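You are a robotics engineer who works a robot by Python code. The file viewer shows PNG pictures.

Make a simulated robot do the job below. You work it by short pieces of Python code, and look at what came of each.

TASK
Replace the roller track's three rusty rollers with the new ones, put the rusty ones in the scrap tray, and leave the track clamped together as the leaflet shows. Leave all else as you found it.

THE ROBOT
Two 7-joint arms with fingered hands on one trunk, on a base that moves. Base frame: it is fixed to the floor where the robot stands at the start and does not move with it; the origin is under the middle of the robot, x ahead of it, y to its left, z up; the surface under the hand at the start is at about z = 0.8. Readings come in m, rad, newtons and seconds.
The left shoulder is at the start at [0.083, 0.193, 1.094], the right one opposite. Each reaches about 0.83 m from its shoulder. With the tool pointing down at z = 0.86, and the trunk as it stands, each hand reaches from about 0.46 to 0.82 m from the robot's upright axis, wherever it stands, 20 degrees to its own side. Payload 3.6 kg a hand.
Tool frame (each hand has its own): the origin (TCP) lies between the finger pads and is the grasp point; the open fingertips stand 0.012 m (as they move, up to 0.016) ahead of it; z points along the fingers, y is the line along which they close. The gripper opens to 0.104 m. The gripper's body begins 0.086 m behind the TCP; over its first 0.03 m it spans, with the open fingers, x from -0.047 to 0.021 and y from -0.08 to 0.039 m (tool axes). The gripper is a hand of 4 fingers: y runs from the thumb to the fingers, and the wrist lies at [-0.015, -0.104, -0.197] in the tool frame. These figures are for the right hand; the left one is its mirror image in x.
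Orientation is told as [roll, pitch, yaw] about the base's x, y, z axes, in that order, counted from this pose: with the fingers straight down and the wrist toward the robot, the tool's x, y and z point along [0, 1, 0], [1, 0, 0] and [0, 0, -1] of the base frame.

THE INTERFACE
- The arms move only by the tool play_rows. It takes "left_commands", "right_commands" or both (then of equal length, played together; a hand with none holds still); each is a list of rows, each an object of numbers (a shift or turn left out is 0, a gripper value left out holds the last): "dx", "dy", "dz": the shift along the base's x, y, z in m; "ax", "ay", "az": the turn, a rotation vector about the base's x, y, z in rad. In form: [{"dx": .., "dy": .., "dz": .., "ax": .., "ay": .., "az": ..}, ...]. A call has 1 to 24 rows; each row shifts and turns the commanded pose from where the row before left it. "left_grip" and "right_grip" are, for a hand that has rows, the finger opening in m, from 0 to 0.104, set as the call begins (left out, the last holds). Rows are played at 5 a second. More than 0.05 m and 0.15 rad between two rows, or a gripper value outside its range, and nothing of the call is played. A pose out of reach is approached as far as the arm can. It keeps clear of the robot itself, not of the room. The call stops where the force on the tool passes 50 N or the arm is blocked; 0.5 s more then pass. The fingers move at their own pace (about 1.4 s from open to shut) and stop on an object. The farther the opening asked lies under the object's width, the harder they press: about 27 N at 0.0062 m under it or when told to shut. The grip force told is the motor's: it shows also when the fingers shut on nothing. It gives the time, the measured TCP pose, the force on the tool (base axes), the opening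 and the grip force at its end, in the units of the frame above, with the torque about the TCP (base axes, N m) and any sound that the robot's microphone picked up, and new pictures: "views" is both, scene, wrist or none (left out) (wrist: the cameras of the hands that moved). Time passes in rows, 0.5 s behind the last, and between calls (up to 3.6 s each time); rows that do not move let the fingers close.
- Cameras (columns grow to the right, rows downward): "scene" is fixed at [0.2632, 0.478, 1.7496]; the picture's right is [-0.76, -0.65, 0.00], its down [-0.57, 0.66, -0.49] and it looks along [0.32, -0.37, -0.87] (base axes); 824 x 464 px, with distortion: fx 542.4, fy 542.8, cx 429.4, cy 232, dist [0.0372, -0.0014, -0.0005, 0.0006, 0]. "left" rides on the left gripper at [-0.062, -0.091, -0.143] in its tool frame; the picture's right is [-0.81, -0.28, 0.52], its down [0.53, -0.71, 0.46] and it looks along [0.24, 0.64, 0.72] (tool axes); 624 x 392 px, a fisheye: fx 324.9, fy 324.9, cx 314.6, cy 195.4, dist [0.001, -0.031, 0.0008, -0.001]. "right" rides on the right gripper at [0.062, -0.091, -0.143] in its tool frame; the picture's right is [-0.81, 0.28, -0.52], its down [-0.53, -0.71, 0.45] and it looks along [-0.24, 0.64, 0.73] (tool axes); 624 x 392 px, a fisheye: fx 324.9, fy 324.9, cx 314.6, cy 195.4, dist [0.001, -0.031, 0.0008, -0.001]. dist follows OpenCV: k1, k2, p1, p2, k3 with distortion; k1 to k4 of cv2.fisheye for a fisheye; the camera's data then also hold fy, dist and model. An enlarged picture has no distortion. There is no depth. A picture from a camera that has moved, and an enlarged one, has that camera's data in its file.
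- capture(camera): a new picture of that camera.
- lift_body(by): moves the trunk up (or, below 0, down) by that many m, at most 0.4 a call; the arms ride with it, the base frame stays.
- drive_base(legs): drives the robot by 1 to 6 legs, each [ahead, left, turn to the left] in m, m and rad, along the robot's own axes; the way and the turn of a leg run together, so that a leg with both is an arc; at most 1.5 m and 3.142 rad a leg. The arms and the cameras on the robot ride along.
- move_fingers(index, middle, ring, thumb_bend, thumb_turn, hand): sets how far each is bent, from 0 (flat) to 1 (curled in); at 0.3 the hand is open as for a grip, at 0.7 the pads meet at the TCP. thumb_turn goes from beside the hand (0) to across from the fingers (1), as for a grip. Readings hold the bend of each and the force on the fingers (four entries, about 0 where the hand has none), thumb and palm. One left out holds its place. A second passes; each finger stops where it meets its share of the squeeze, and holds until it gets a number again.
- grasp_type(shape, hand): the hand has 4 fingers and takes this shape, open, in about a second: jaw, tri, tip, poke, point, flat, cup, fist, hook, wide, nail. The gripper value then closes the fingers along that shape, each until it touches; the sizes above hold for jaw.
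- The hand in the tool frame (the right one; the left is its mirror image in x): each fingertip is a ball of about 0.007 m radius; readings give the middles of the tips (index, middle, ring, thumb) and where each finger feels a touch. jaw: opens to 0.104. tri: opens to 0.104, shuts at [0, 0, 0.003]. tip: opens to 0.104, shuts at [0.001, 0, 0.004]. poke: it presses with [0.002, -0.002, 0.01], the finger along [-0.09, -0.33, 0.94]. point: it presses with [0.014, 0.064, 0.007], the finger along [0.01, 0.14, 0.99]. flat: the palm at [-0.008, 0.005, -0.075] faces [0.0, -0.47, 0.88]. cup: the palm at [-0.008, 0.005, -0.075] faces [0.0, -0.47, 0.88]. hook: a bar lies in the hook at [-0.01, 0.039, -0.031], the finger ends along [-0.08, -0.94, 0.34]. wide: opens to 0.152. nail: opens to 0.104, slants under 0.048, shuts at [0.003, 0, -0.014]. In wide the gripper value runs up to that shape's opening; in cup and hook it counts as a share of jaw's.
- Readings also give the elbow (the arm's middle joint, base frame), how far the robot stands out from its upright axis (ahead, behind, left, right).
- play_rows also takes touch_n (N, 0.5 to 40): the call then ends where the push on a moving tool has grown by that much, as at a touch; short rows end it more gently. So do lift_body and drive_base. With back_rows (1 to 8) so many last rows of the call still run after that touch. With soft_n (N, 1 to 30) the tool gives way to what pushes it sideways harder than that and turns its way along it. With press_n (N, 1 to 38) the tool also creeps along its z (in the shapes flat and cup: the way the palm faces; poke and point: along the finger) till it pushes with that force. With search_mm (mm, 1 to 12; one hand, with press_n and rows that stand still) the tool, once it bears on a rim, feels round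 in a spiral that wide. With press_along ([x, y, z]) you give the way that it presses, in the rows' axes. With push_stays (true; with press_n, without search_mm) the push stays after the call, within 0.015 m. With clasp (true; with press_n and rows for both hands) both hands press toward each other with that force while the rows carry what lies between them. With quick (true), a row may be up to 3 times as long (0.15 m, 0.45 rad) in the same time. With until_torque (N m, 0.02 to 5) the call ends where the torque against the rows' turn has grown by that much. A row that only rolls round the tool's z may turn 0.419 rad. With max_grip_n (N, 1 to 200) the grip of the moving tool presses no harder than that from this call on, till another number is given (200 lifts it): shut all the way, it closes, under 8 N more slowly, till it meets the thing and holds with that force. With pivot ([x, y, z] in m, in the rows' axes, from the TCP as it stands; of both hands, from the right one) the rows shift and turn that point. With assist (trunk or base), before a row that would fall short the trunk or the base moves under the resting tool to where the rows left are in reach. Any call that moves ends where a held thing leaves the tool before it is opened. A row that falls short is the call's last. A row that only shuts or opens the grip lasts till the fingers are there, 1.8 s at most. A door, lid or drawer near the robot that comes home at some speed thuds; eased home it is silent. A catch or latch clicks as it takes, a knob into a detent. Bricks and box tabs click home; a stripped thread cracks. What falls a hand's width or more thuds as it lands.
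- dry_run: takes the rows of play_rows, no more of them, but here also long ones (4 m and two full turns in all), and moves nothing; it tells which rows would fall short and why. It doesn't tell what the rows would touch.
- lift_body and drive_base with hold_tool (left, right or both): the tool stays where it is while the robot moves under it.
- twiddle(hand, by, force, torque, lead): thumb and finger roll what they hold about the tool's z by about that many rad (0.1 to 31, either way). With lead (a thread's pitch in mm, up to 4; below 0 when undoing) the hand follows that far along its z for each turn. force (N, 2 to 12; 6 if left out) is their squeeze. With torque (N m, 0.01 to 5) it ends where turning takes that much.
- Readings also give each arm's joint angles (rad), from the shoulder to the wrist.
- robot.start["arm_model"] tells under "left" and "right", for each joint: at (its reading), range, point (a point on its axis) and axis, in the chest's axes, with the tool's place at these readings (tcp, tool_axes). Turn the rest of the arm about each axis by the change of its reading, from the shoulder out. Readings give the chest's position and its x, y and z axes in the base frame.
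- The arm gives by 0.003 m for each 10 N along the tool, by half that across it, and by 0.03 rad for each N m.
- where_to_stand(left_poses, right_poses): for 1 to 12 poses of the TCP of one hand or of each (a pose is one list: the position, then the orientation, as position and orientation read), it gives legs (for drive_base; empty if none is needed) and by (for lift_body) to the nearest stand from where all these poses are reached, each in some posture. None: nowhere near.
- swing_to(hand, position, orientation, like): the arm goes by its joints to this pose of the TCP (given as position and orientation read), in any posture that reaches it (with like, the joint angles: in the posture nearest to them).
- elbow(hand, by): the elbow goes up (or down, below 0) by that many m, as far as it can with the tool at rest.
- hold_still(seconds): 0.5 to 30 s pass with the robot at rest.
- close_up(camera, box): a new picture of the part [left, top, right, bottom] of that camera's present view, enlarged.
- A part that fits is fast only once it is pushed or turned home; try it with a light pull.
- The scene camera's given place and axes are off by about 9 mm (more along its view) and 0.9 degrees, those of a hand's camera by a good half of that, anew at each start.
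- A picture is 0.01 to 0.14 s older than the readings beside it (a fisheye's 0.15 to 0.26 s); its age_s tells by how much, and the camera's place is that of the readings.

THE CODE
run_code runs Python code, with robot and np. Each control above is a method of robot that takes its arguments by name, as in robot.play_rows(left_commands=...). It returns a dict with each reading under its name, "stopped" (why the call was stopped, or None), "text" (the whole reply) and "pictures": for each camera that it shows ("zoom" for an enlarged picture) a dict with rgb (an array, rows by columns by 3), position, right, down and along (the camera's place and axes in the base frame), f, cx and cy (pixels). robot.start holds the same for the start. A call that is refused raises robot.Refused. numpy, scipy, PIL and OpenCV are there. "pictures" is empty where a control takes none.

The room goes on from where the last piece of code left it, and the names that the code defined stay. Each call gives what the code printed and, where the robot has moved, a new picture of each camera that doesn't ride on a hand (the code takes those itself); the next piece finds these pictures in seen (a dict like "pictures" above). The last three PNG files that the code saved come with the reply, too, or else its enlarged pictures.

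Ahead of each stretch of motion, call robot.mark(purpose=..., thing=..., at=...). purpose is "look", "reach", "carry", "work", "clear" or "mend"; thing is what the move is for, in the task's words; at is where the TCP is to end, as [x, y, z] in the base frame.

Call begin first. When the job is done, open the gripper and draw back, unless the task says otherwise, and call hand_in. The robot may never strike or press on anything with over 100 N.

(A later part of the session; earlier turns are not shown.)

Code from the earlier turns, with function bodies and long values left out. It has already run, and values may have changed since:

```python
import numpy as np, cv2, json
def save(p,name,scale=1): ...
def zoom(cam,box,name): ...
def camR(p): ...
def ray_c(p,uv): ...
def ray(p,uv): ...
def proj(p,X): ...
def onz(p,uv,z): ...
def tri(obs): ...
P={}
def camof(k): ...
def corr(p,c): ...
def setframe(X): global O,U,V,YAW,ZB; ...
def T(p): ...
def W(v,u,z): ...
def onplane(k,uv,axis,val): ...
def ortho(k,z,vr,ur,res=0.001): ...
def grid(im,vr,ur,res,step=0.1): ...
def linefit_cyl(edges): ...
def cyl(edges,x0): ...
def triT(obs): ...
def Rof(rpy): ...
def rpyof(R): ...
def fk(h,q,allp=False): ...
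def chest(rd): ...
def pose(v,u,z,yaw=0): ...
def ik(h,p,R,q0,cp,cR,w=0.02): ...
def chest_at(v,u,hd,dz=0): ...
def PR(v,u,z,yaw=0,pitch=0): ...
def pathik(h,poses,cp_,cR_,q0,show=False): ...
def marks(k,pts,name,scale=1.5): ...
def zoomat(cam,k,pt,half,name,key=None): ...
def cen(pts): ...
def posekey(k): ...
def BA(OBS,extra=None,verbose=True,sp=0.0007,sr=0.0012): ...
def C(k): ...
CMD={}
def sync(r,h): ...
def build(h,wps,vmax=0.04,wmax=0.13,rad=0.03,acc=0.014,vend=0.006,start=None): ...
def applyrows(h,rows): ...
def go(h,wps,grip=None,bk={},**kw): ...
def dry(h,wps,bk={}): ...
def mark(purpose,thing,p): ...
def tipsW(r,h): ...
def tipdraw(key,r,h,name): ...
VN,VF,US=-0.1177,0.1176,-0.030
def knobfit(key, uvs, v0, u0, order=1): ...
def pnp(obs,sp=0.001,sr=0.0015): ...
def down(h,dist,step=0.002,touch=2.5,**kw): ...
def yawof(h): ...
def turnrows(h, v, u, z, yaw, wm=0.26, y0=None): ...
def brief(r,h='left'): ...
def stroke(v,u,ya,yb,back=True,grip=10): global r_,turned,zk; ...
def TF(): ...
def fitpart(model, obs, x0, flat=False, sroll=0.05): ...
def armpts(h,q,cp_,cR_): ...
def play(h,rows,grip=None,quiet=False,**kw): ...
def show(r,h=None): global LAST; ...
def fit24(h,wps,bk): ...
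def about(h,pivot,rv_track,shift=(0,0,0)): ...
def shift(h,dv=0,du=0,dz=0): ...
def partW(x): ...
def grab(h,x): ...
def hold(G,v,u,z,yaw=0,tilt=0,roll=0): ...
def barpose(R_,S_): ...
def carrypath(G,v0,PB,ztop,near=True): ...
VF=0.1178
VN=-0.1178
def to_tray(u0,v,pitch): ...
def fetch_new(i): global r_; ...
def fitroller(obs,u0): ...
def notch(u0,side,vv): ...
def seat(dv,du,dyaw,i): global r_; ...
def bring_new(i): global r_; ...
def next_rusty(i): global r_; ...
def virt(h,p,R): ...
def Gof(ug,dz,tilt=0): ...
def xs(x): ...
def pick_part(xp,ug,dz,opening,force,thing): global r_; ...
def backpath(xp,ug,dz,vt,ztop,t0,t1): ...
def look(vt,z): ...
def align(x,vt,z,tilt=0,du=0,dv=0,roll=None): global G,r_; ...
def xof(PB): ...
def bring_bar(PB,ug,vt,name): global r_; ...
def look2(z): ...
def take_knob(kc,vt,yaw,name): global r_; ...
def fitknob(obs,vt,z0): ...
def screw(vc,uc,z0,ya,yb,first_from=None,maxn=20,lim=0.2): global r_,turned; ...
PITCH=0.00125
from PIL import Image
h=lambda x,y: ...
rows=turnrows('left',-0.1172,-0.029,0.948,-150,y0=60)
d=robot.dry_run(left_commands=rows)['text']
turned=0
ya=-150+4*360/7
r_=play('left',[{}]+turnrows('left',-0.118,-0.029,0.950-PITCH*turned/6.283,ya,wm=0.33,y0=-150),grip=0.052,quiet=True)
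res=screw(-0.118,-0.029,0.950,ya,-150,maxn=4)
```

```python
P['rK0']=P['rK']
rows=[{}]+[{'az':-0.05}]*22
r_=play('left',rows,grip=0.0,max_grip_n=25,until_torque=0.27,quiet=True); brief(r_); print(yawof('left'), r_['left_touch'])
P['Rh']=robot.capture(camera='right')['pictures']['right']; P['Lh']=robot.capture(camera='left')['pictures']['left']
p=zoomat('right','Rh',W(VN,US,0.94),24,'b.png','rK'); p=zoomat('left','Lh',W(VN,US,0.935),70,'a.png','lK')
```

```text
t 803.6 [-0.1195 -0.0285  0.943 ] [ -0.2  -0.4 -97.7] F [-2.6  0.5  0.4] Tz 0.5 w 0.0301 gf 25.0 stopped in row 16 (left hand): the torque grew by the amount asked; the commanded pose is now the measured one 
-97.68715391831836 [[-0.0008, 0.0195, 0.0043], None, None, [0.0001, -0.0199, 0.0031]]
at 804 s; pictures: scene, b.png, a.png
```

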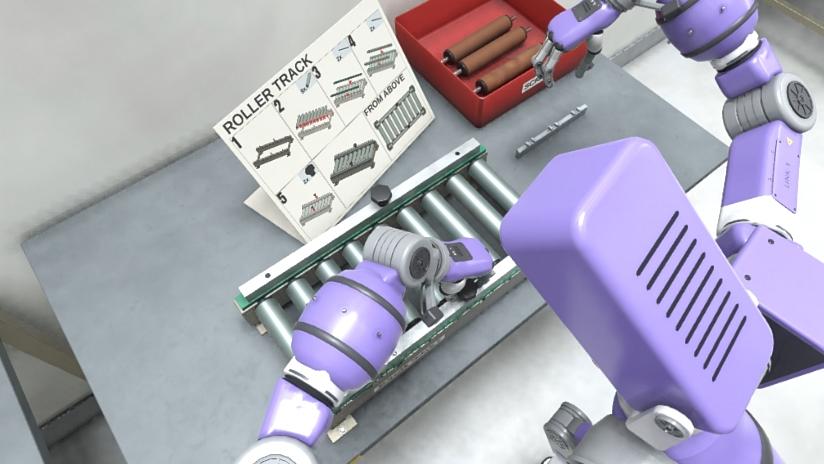

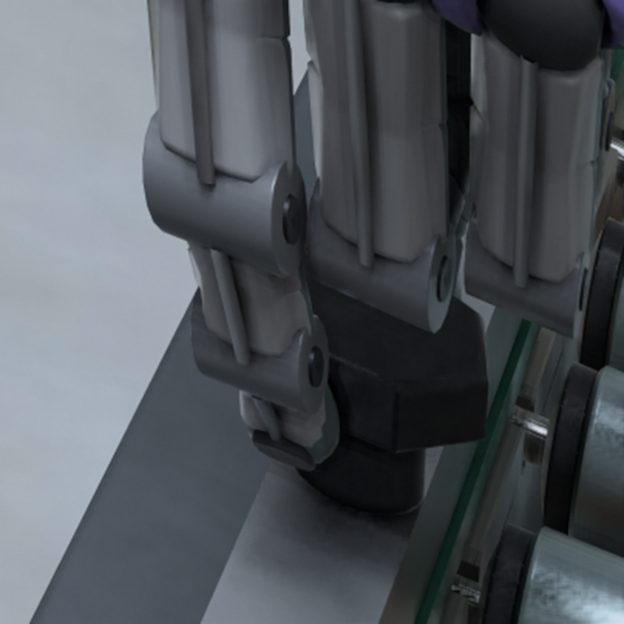

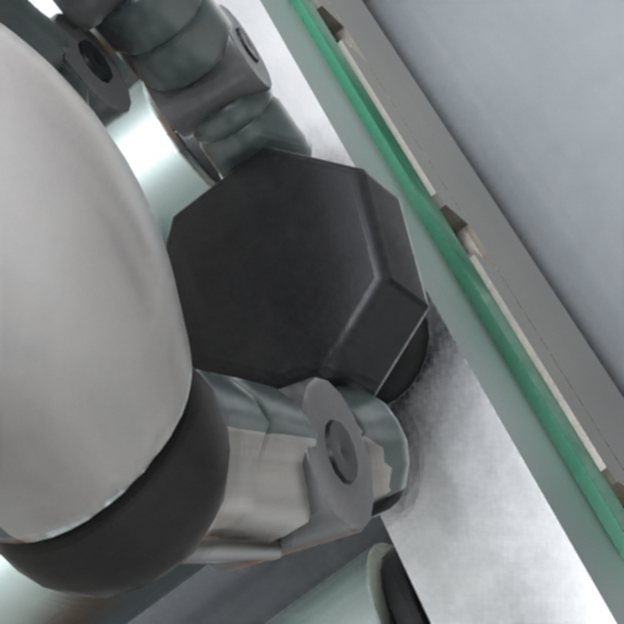

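```python
mark('clear','near clamp knob',W(-0.12,0.36,1.04))
p=T(CMD['left'][0]); y=yawof('left')
r_=play('left',[{}],grip=0.06,max_grip_n=200,quiet=True); brief(r_)
wps=[PR(p[0],p[1],1.02,y),PR(-0.12,0.36,1.04,0)]
bk=fit24('left',wps,dict(vmax=0.036,wmax=0.13,acc=0.01,rad=0.035,vend=0.005))
rows=build('left',wps,**bk); d=robot.dry_run(left_commands=rows)['text']; print(len(rows),d[:100]); assert 'every row' in d
r_=robot.play_rows(left_commands=rows,right_commands=[{}]*len(rows),right_grip=0.09); applyrows('left',rows); brief(r_); brief(r_,'right')
P['SF']=robot.capture(camera='scene')['pictures']['scene']
zoom('scene',[215,120,545,450],'a.png'); zoom('scene',[380,0,620,170],'b.png')
P['RF']=robot.capture(camera='right')['pictures']['right']; P['LF']=robot.capture(camera='left')['pictures']['left']
Image.fromarray(np.vstack([P['LF']['rgb'],P['RF']['rgb']])).resize((1092,1372),Image.BICUBIC).save('c.png')
```

```text
t 805.0 [-0.1179 -0.0293  0.9431] [ -0.3  -0.5 -98.5] F [ 0.7 -1.  -0.4] Tz 0.01 w 0.0621 gf 0.1  
19 every row is in reach
left fingertips at the last pose, as now bent (base frame): [[0.558, 0.554, 1.
t 809.3 [-0.1164  0.3584  1.0377] [-0.3 -0.1 -1.2] F [ 0.1 -0.3 -0.4] Tz 0.0 w 0.0623 gf 0.1  
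t 809.3 [ 0.047  -0.3796  1.0698] [ 0.1  0.  65.1] F [-0.2 -0.1  0.2] Tz -0.03 w 0.0904 gf 0.1
at 809 s; pictures: scene, a.png, b.png, c.png
```

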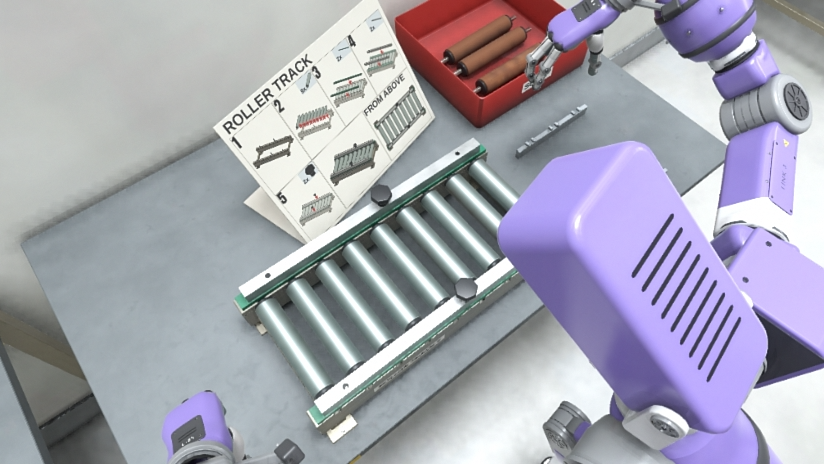

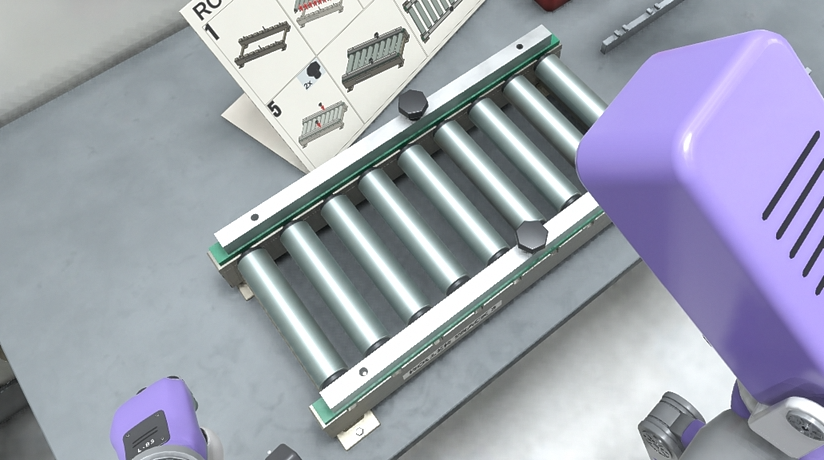

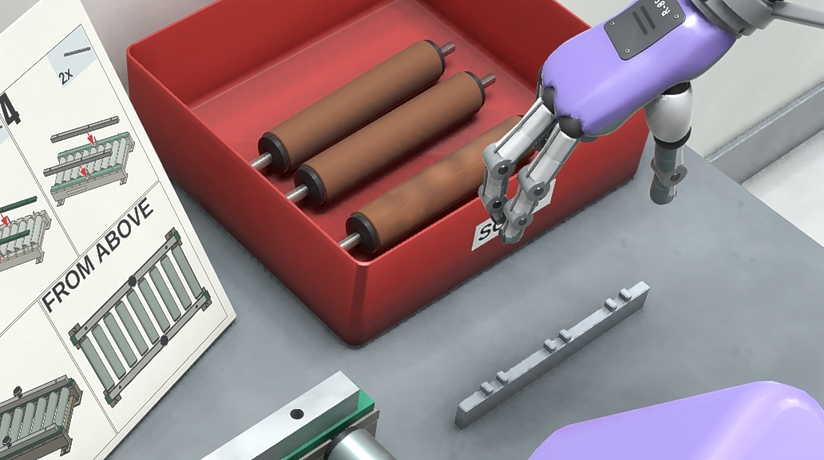

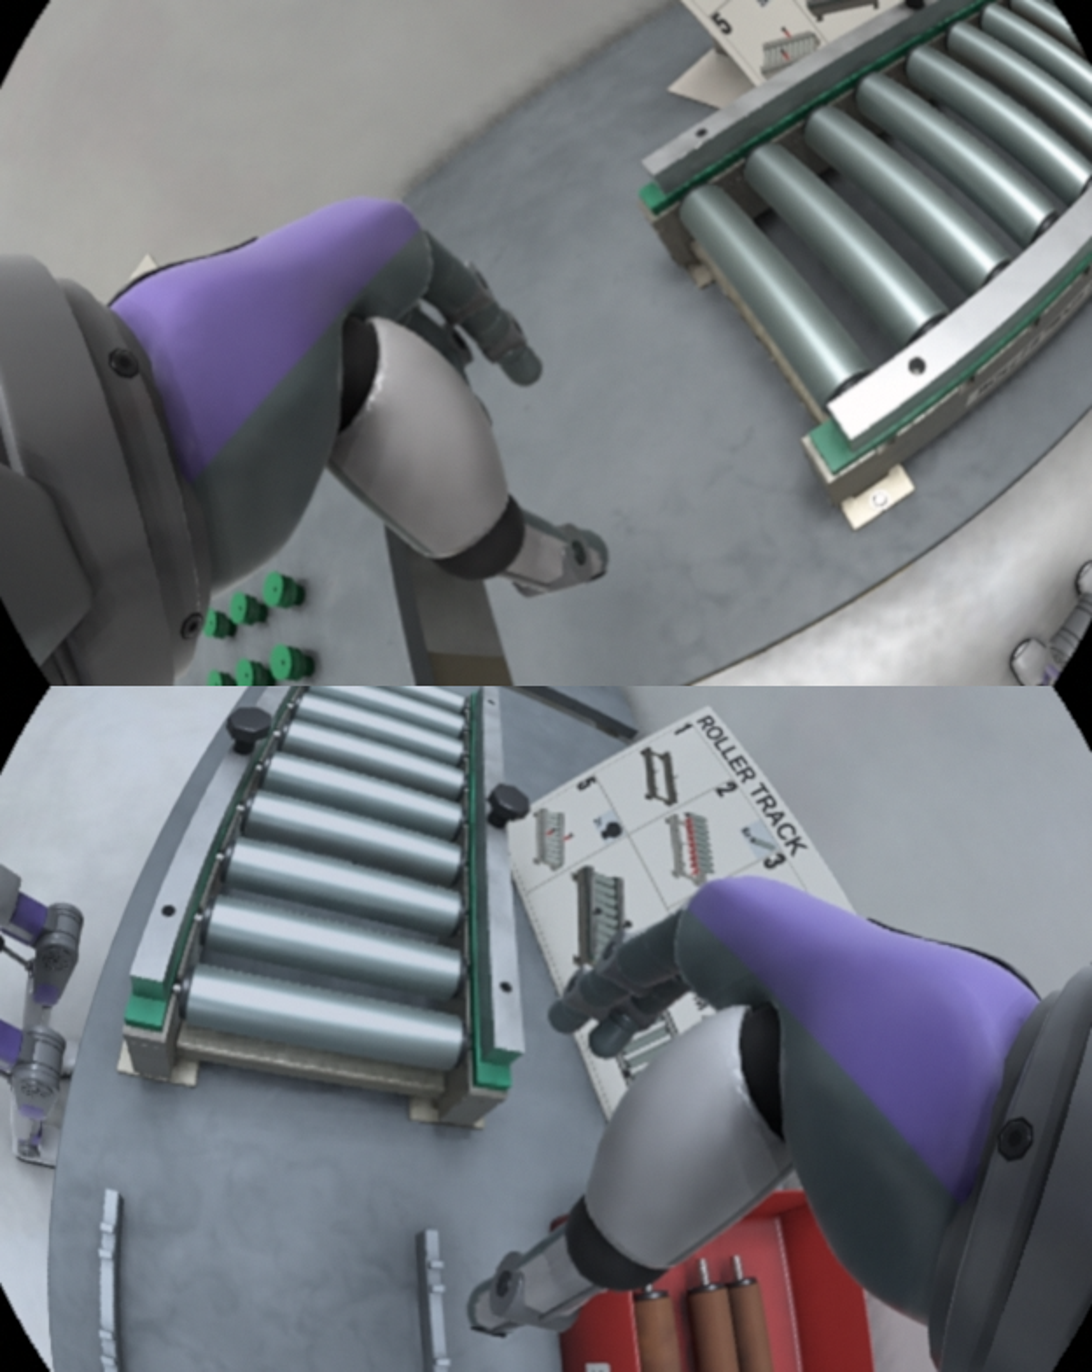

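```python
s0=robot.start['pictures']['scene']['rgb']; s1=P['SF']['rgb']
Image.fromarray(np.vstack([s0,s1])).resize((1236,1392),Image.BICUBIC).save('a.png')
ims=[]
for nm,pt,hf in (('n',W(VN,US,0.925),20),('f',W(VF,US,0.925),20),('ne',W(VN,-0.25,0.895),30),('fe',W(VF,-0.25,0.895),30)):
    zoomat('right','RF',pt,hf,'t.png','z'+nm); ims.append(np.array(Image.fromarray(P['z'+nm]['rgb']).resize((624,624))))
im=np.vstack([np.hstack(ims[:2]),np.hstack(ims[2:])]).astype(float)/255
Image.fromarray((np.clip(im*1.3,0,1)**0.8*255).astype('uint8')).save('b.png')
ims=[]
for nm,pt,hf in (('nl',W(VN,0.24,0.895),30),('fl',W(VF,0.24,0.895),24)):
    zoomat('left','LF',pt,hf,'t.png','z'+nm); ims.append(np.array(Image.fromarray(P['z'+nm]['rgb']).resize((624,624))))
Image.fromarray(np.hstack(ims)).save('c.png')
import os; os.remove('t.png')
```

```text
at 809 s; pictures: a.png, b.png, c.png
```

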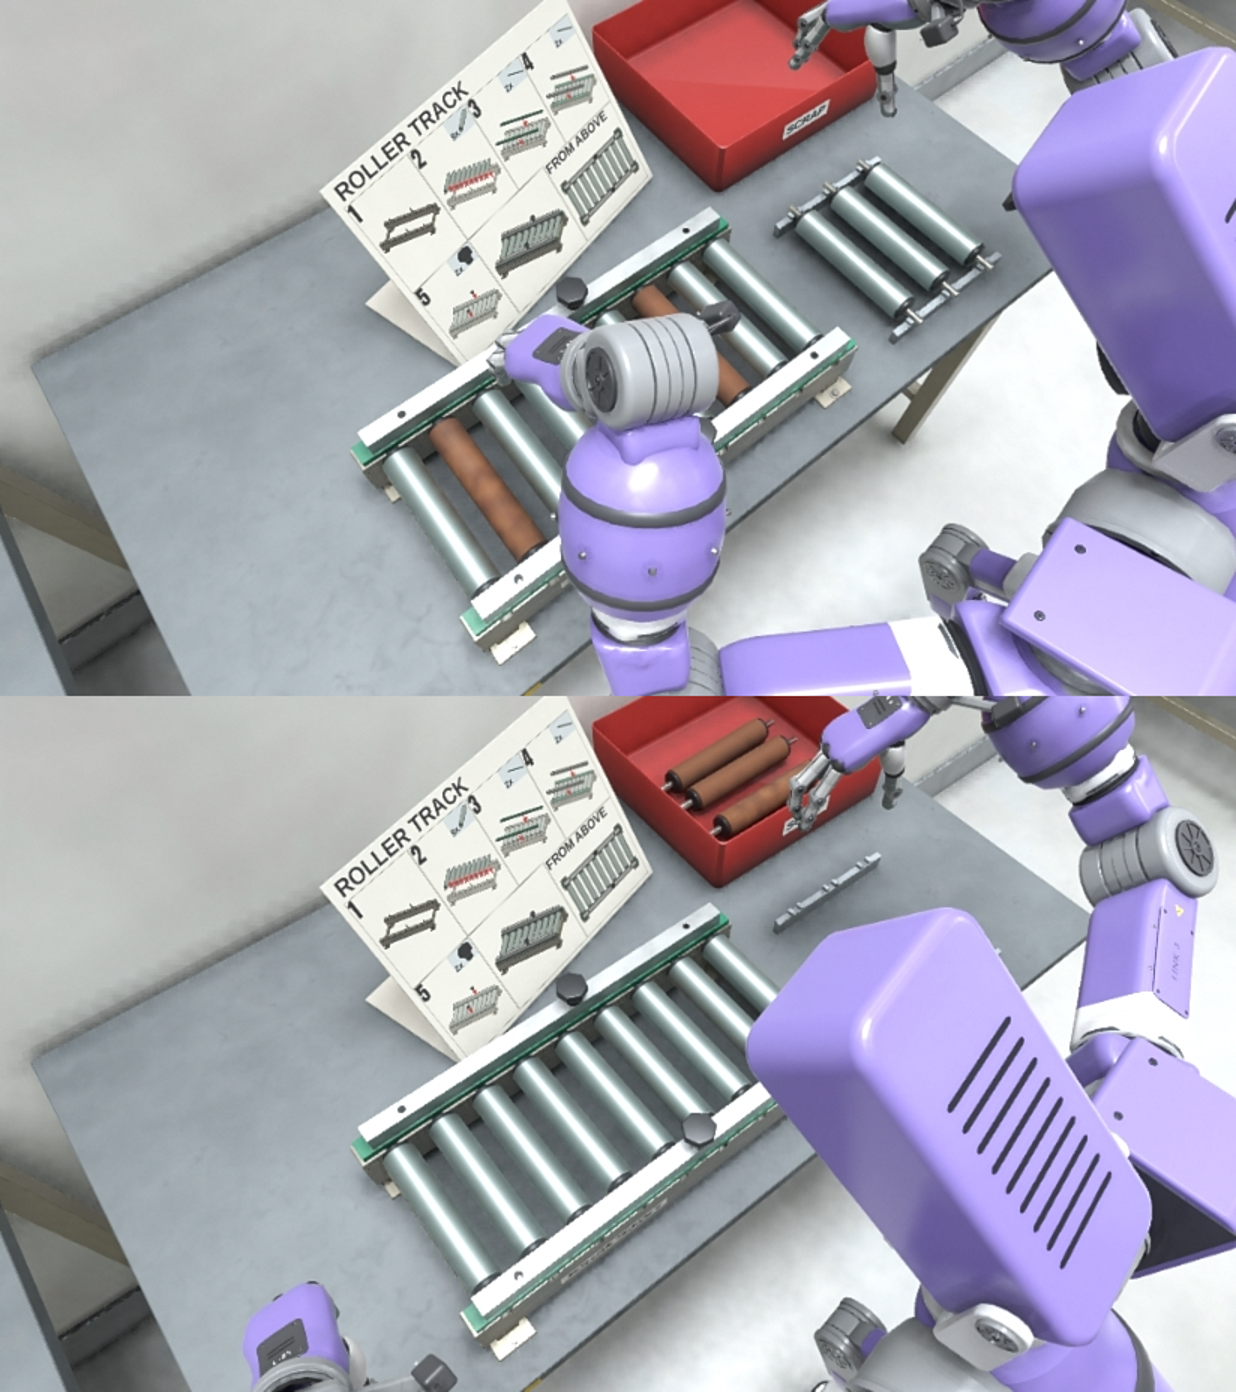

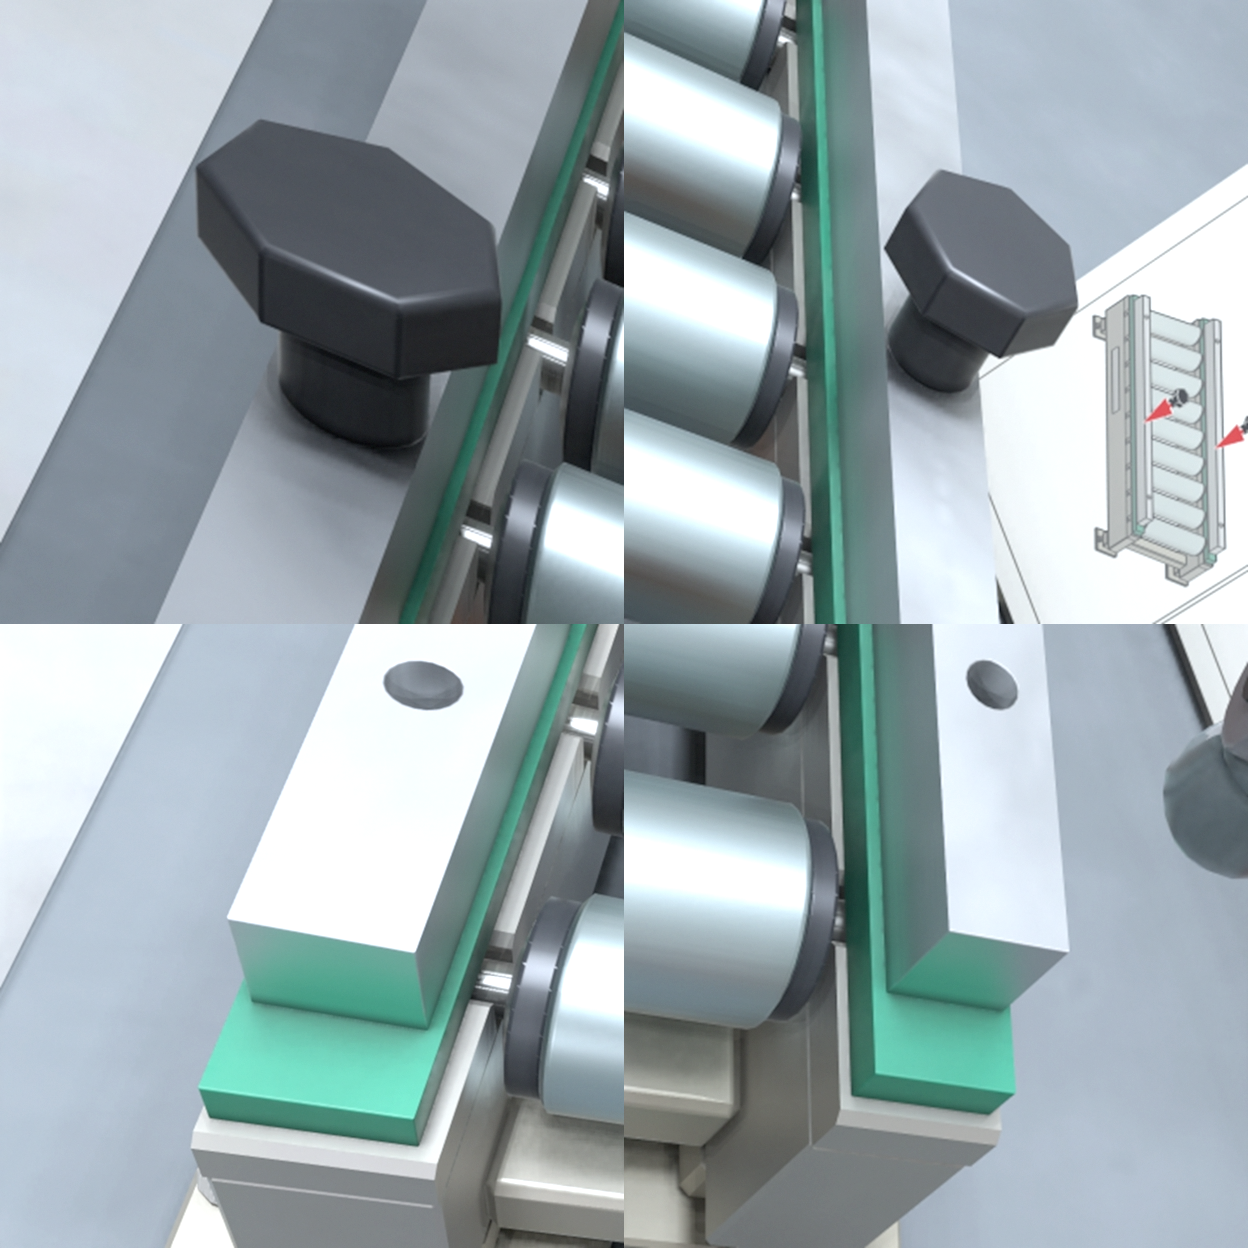

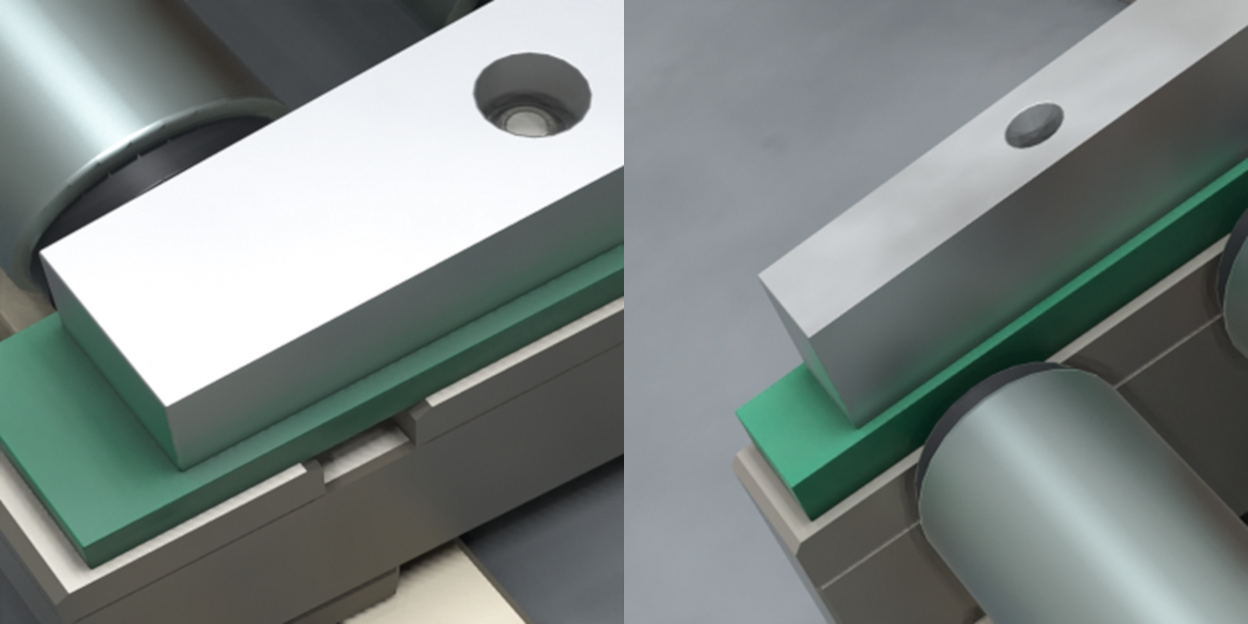

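Request:
hand_in()

```text
Handed in.
```

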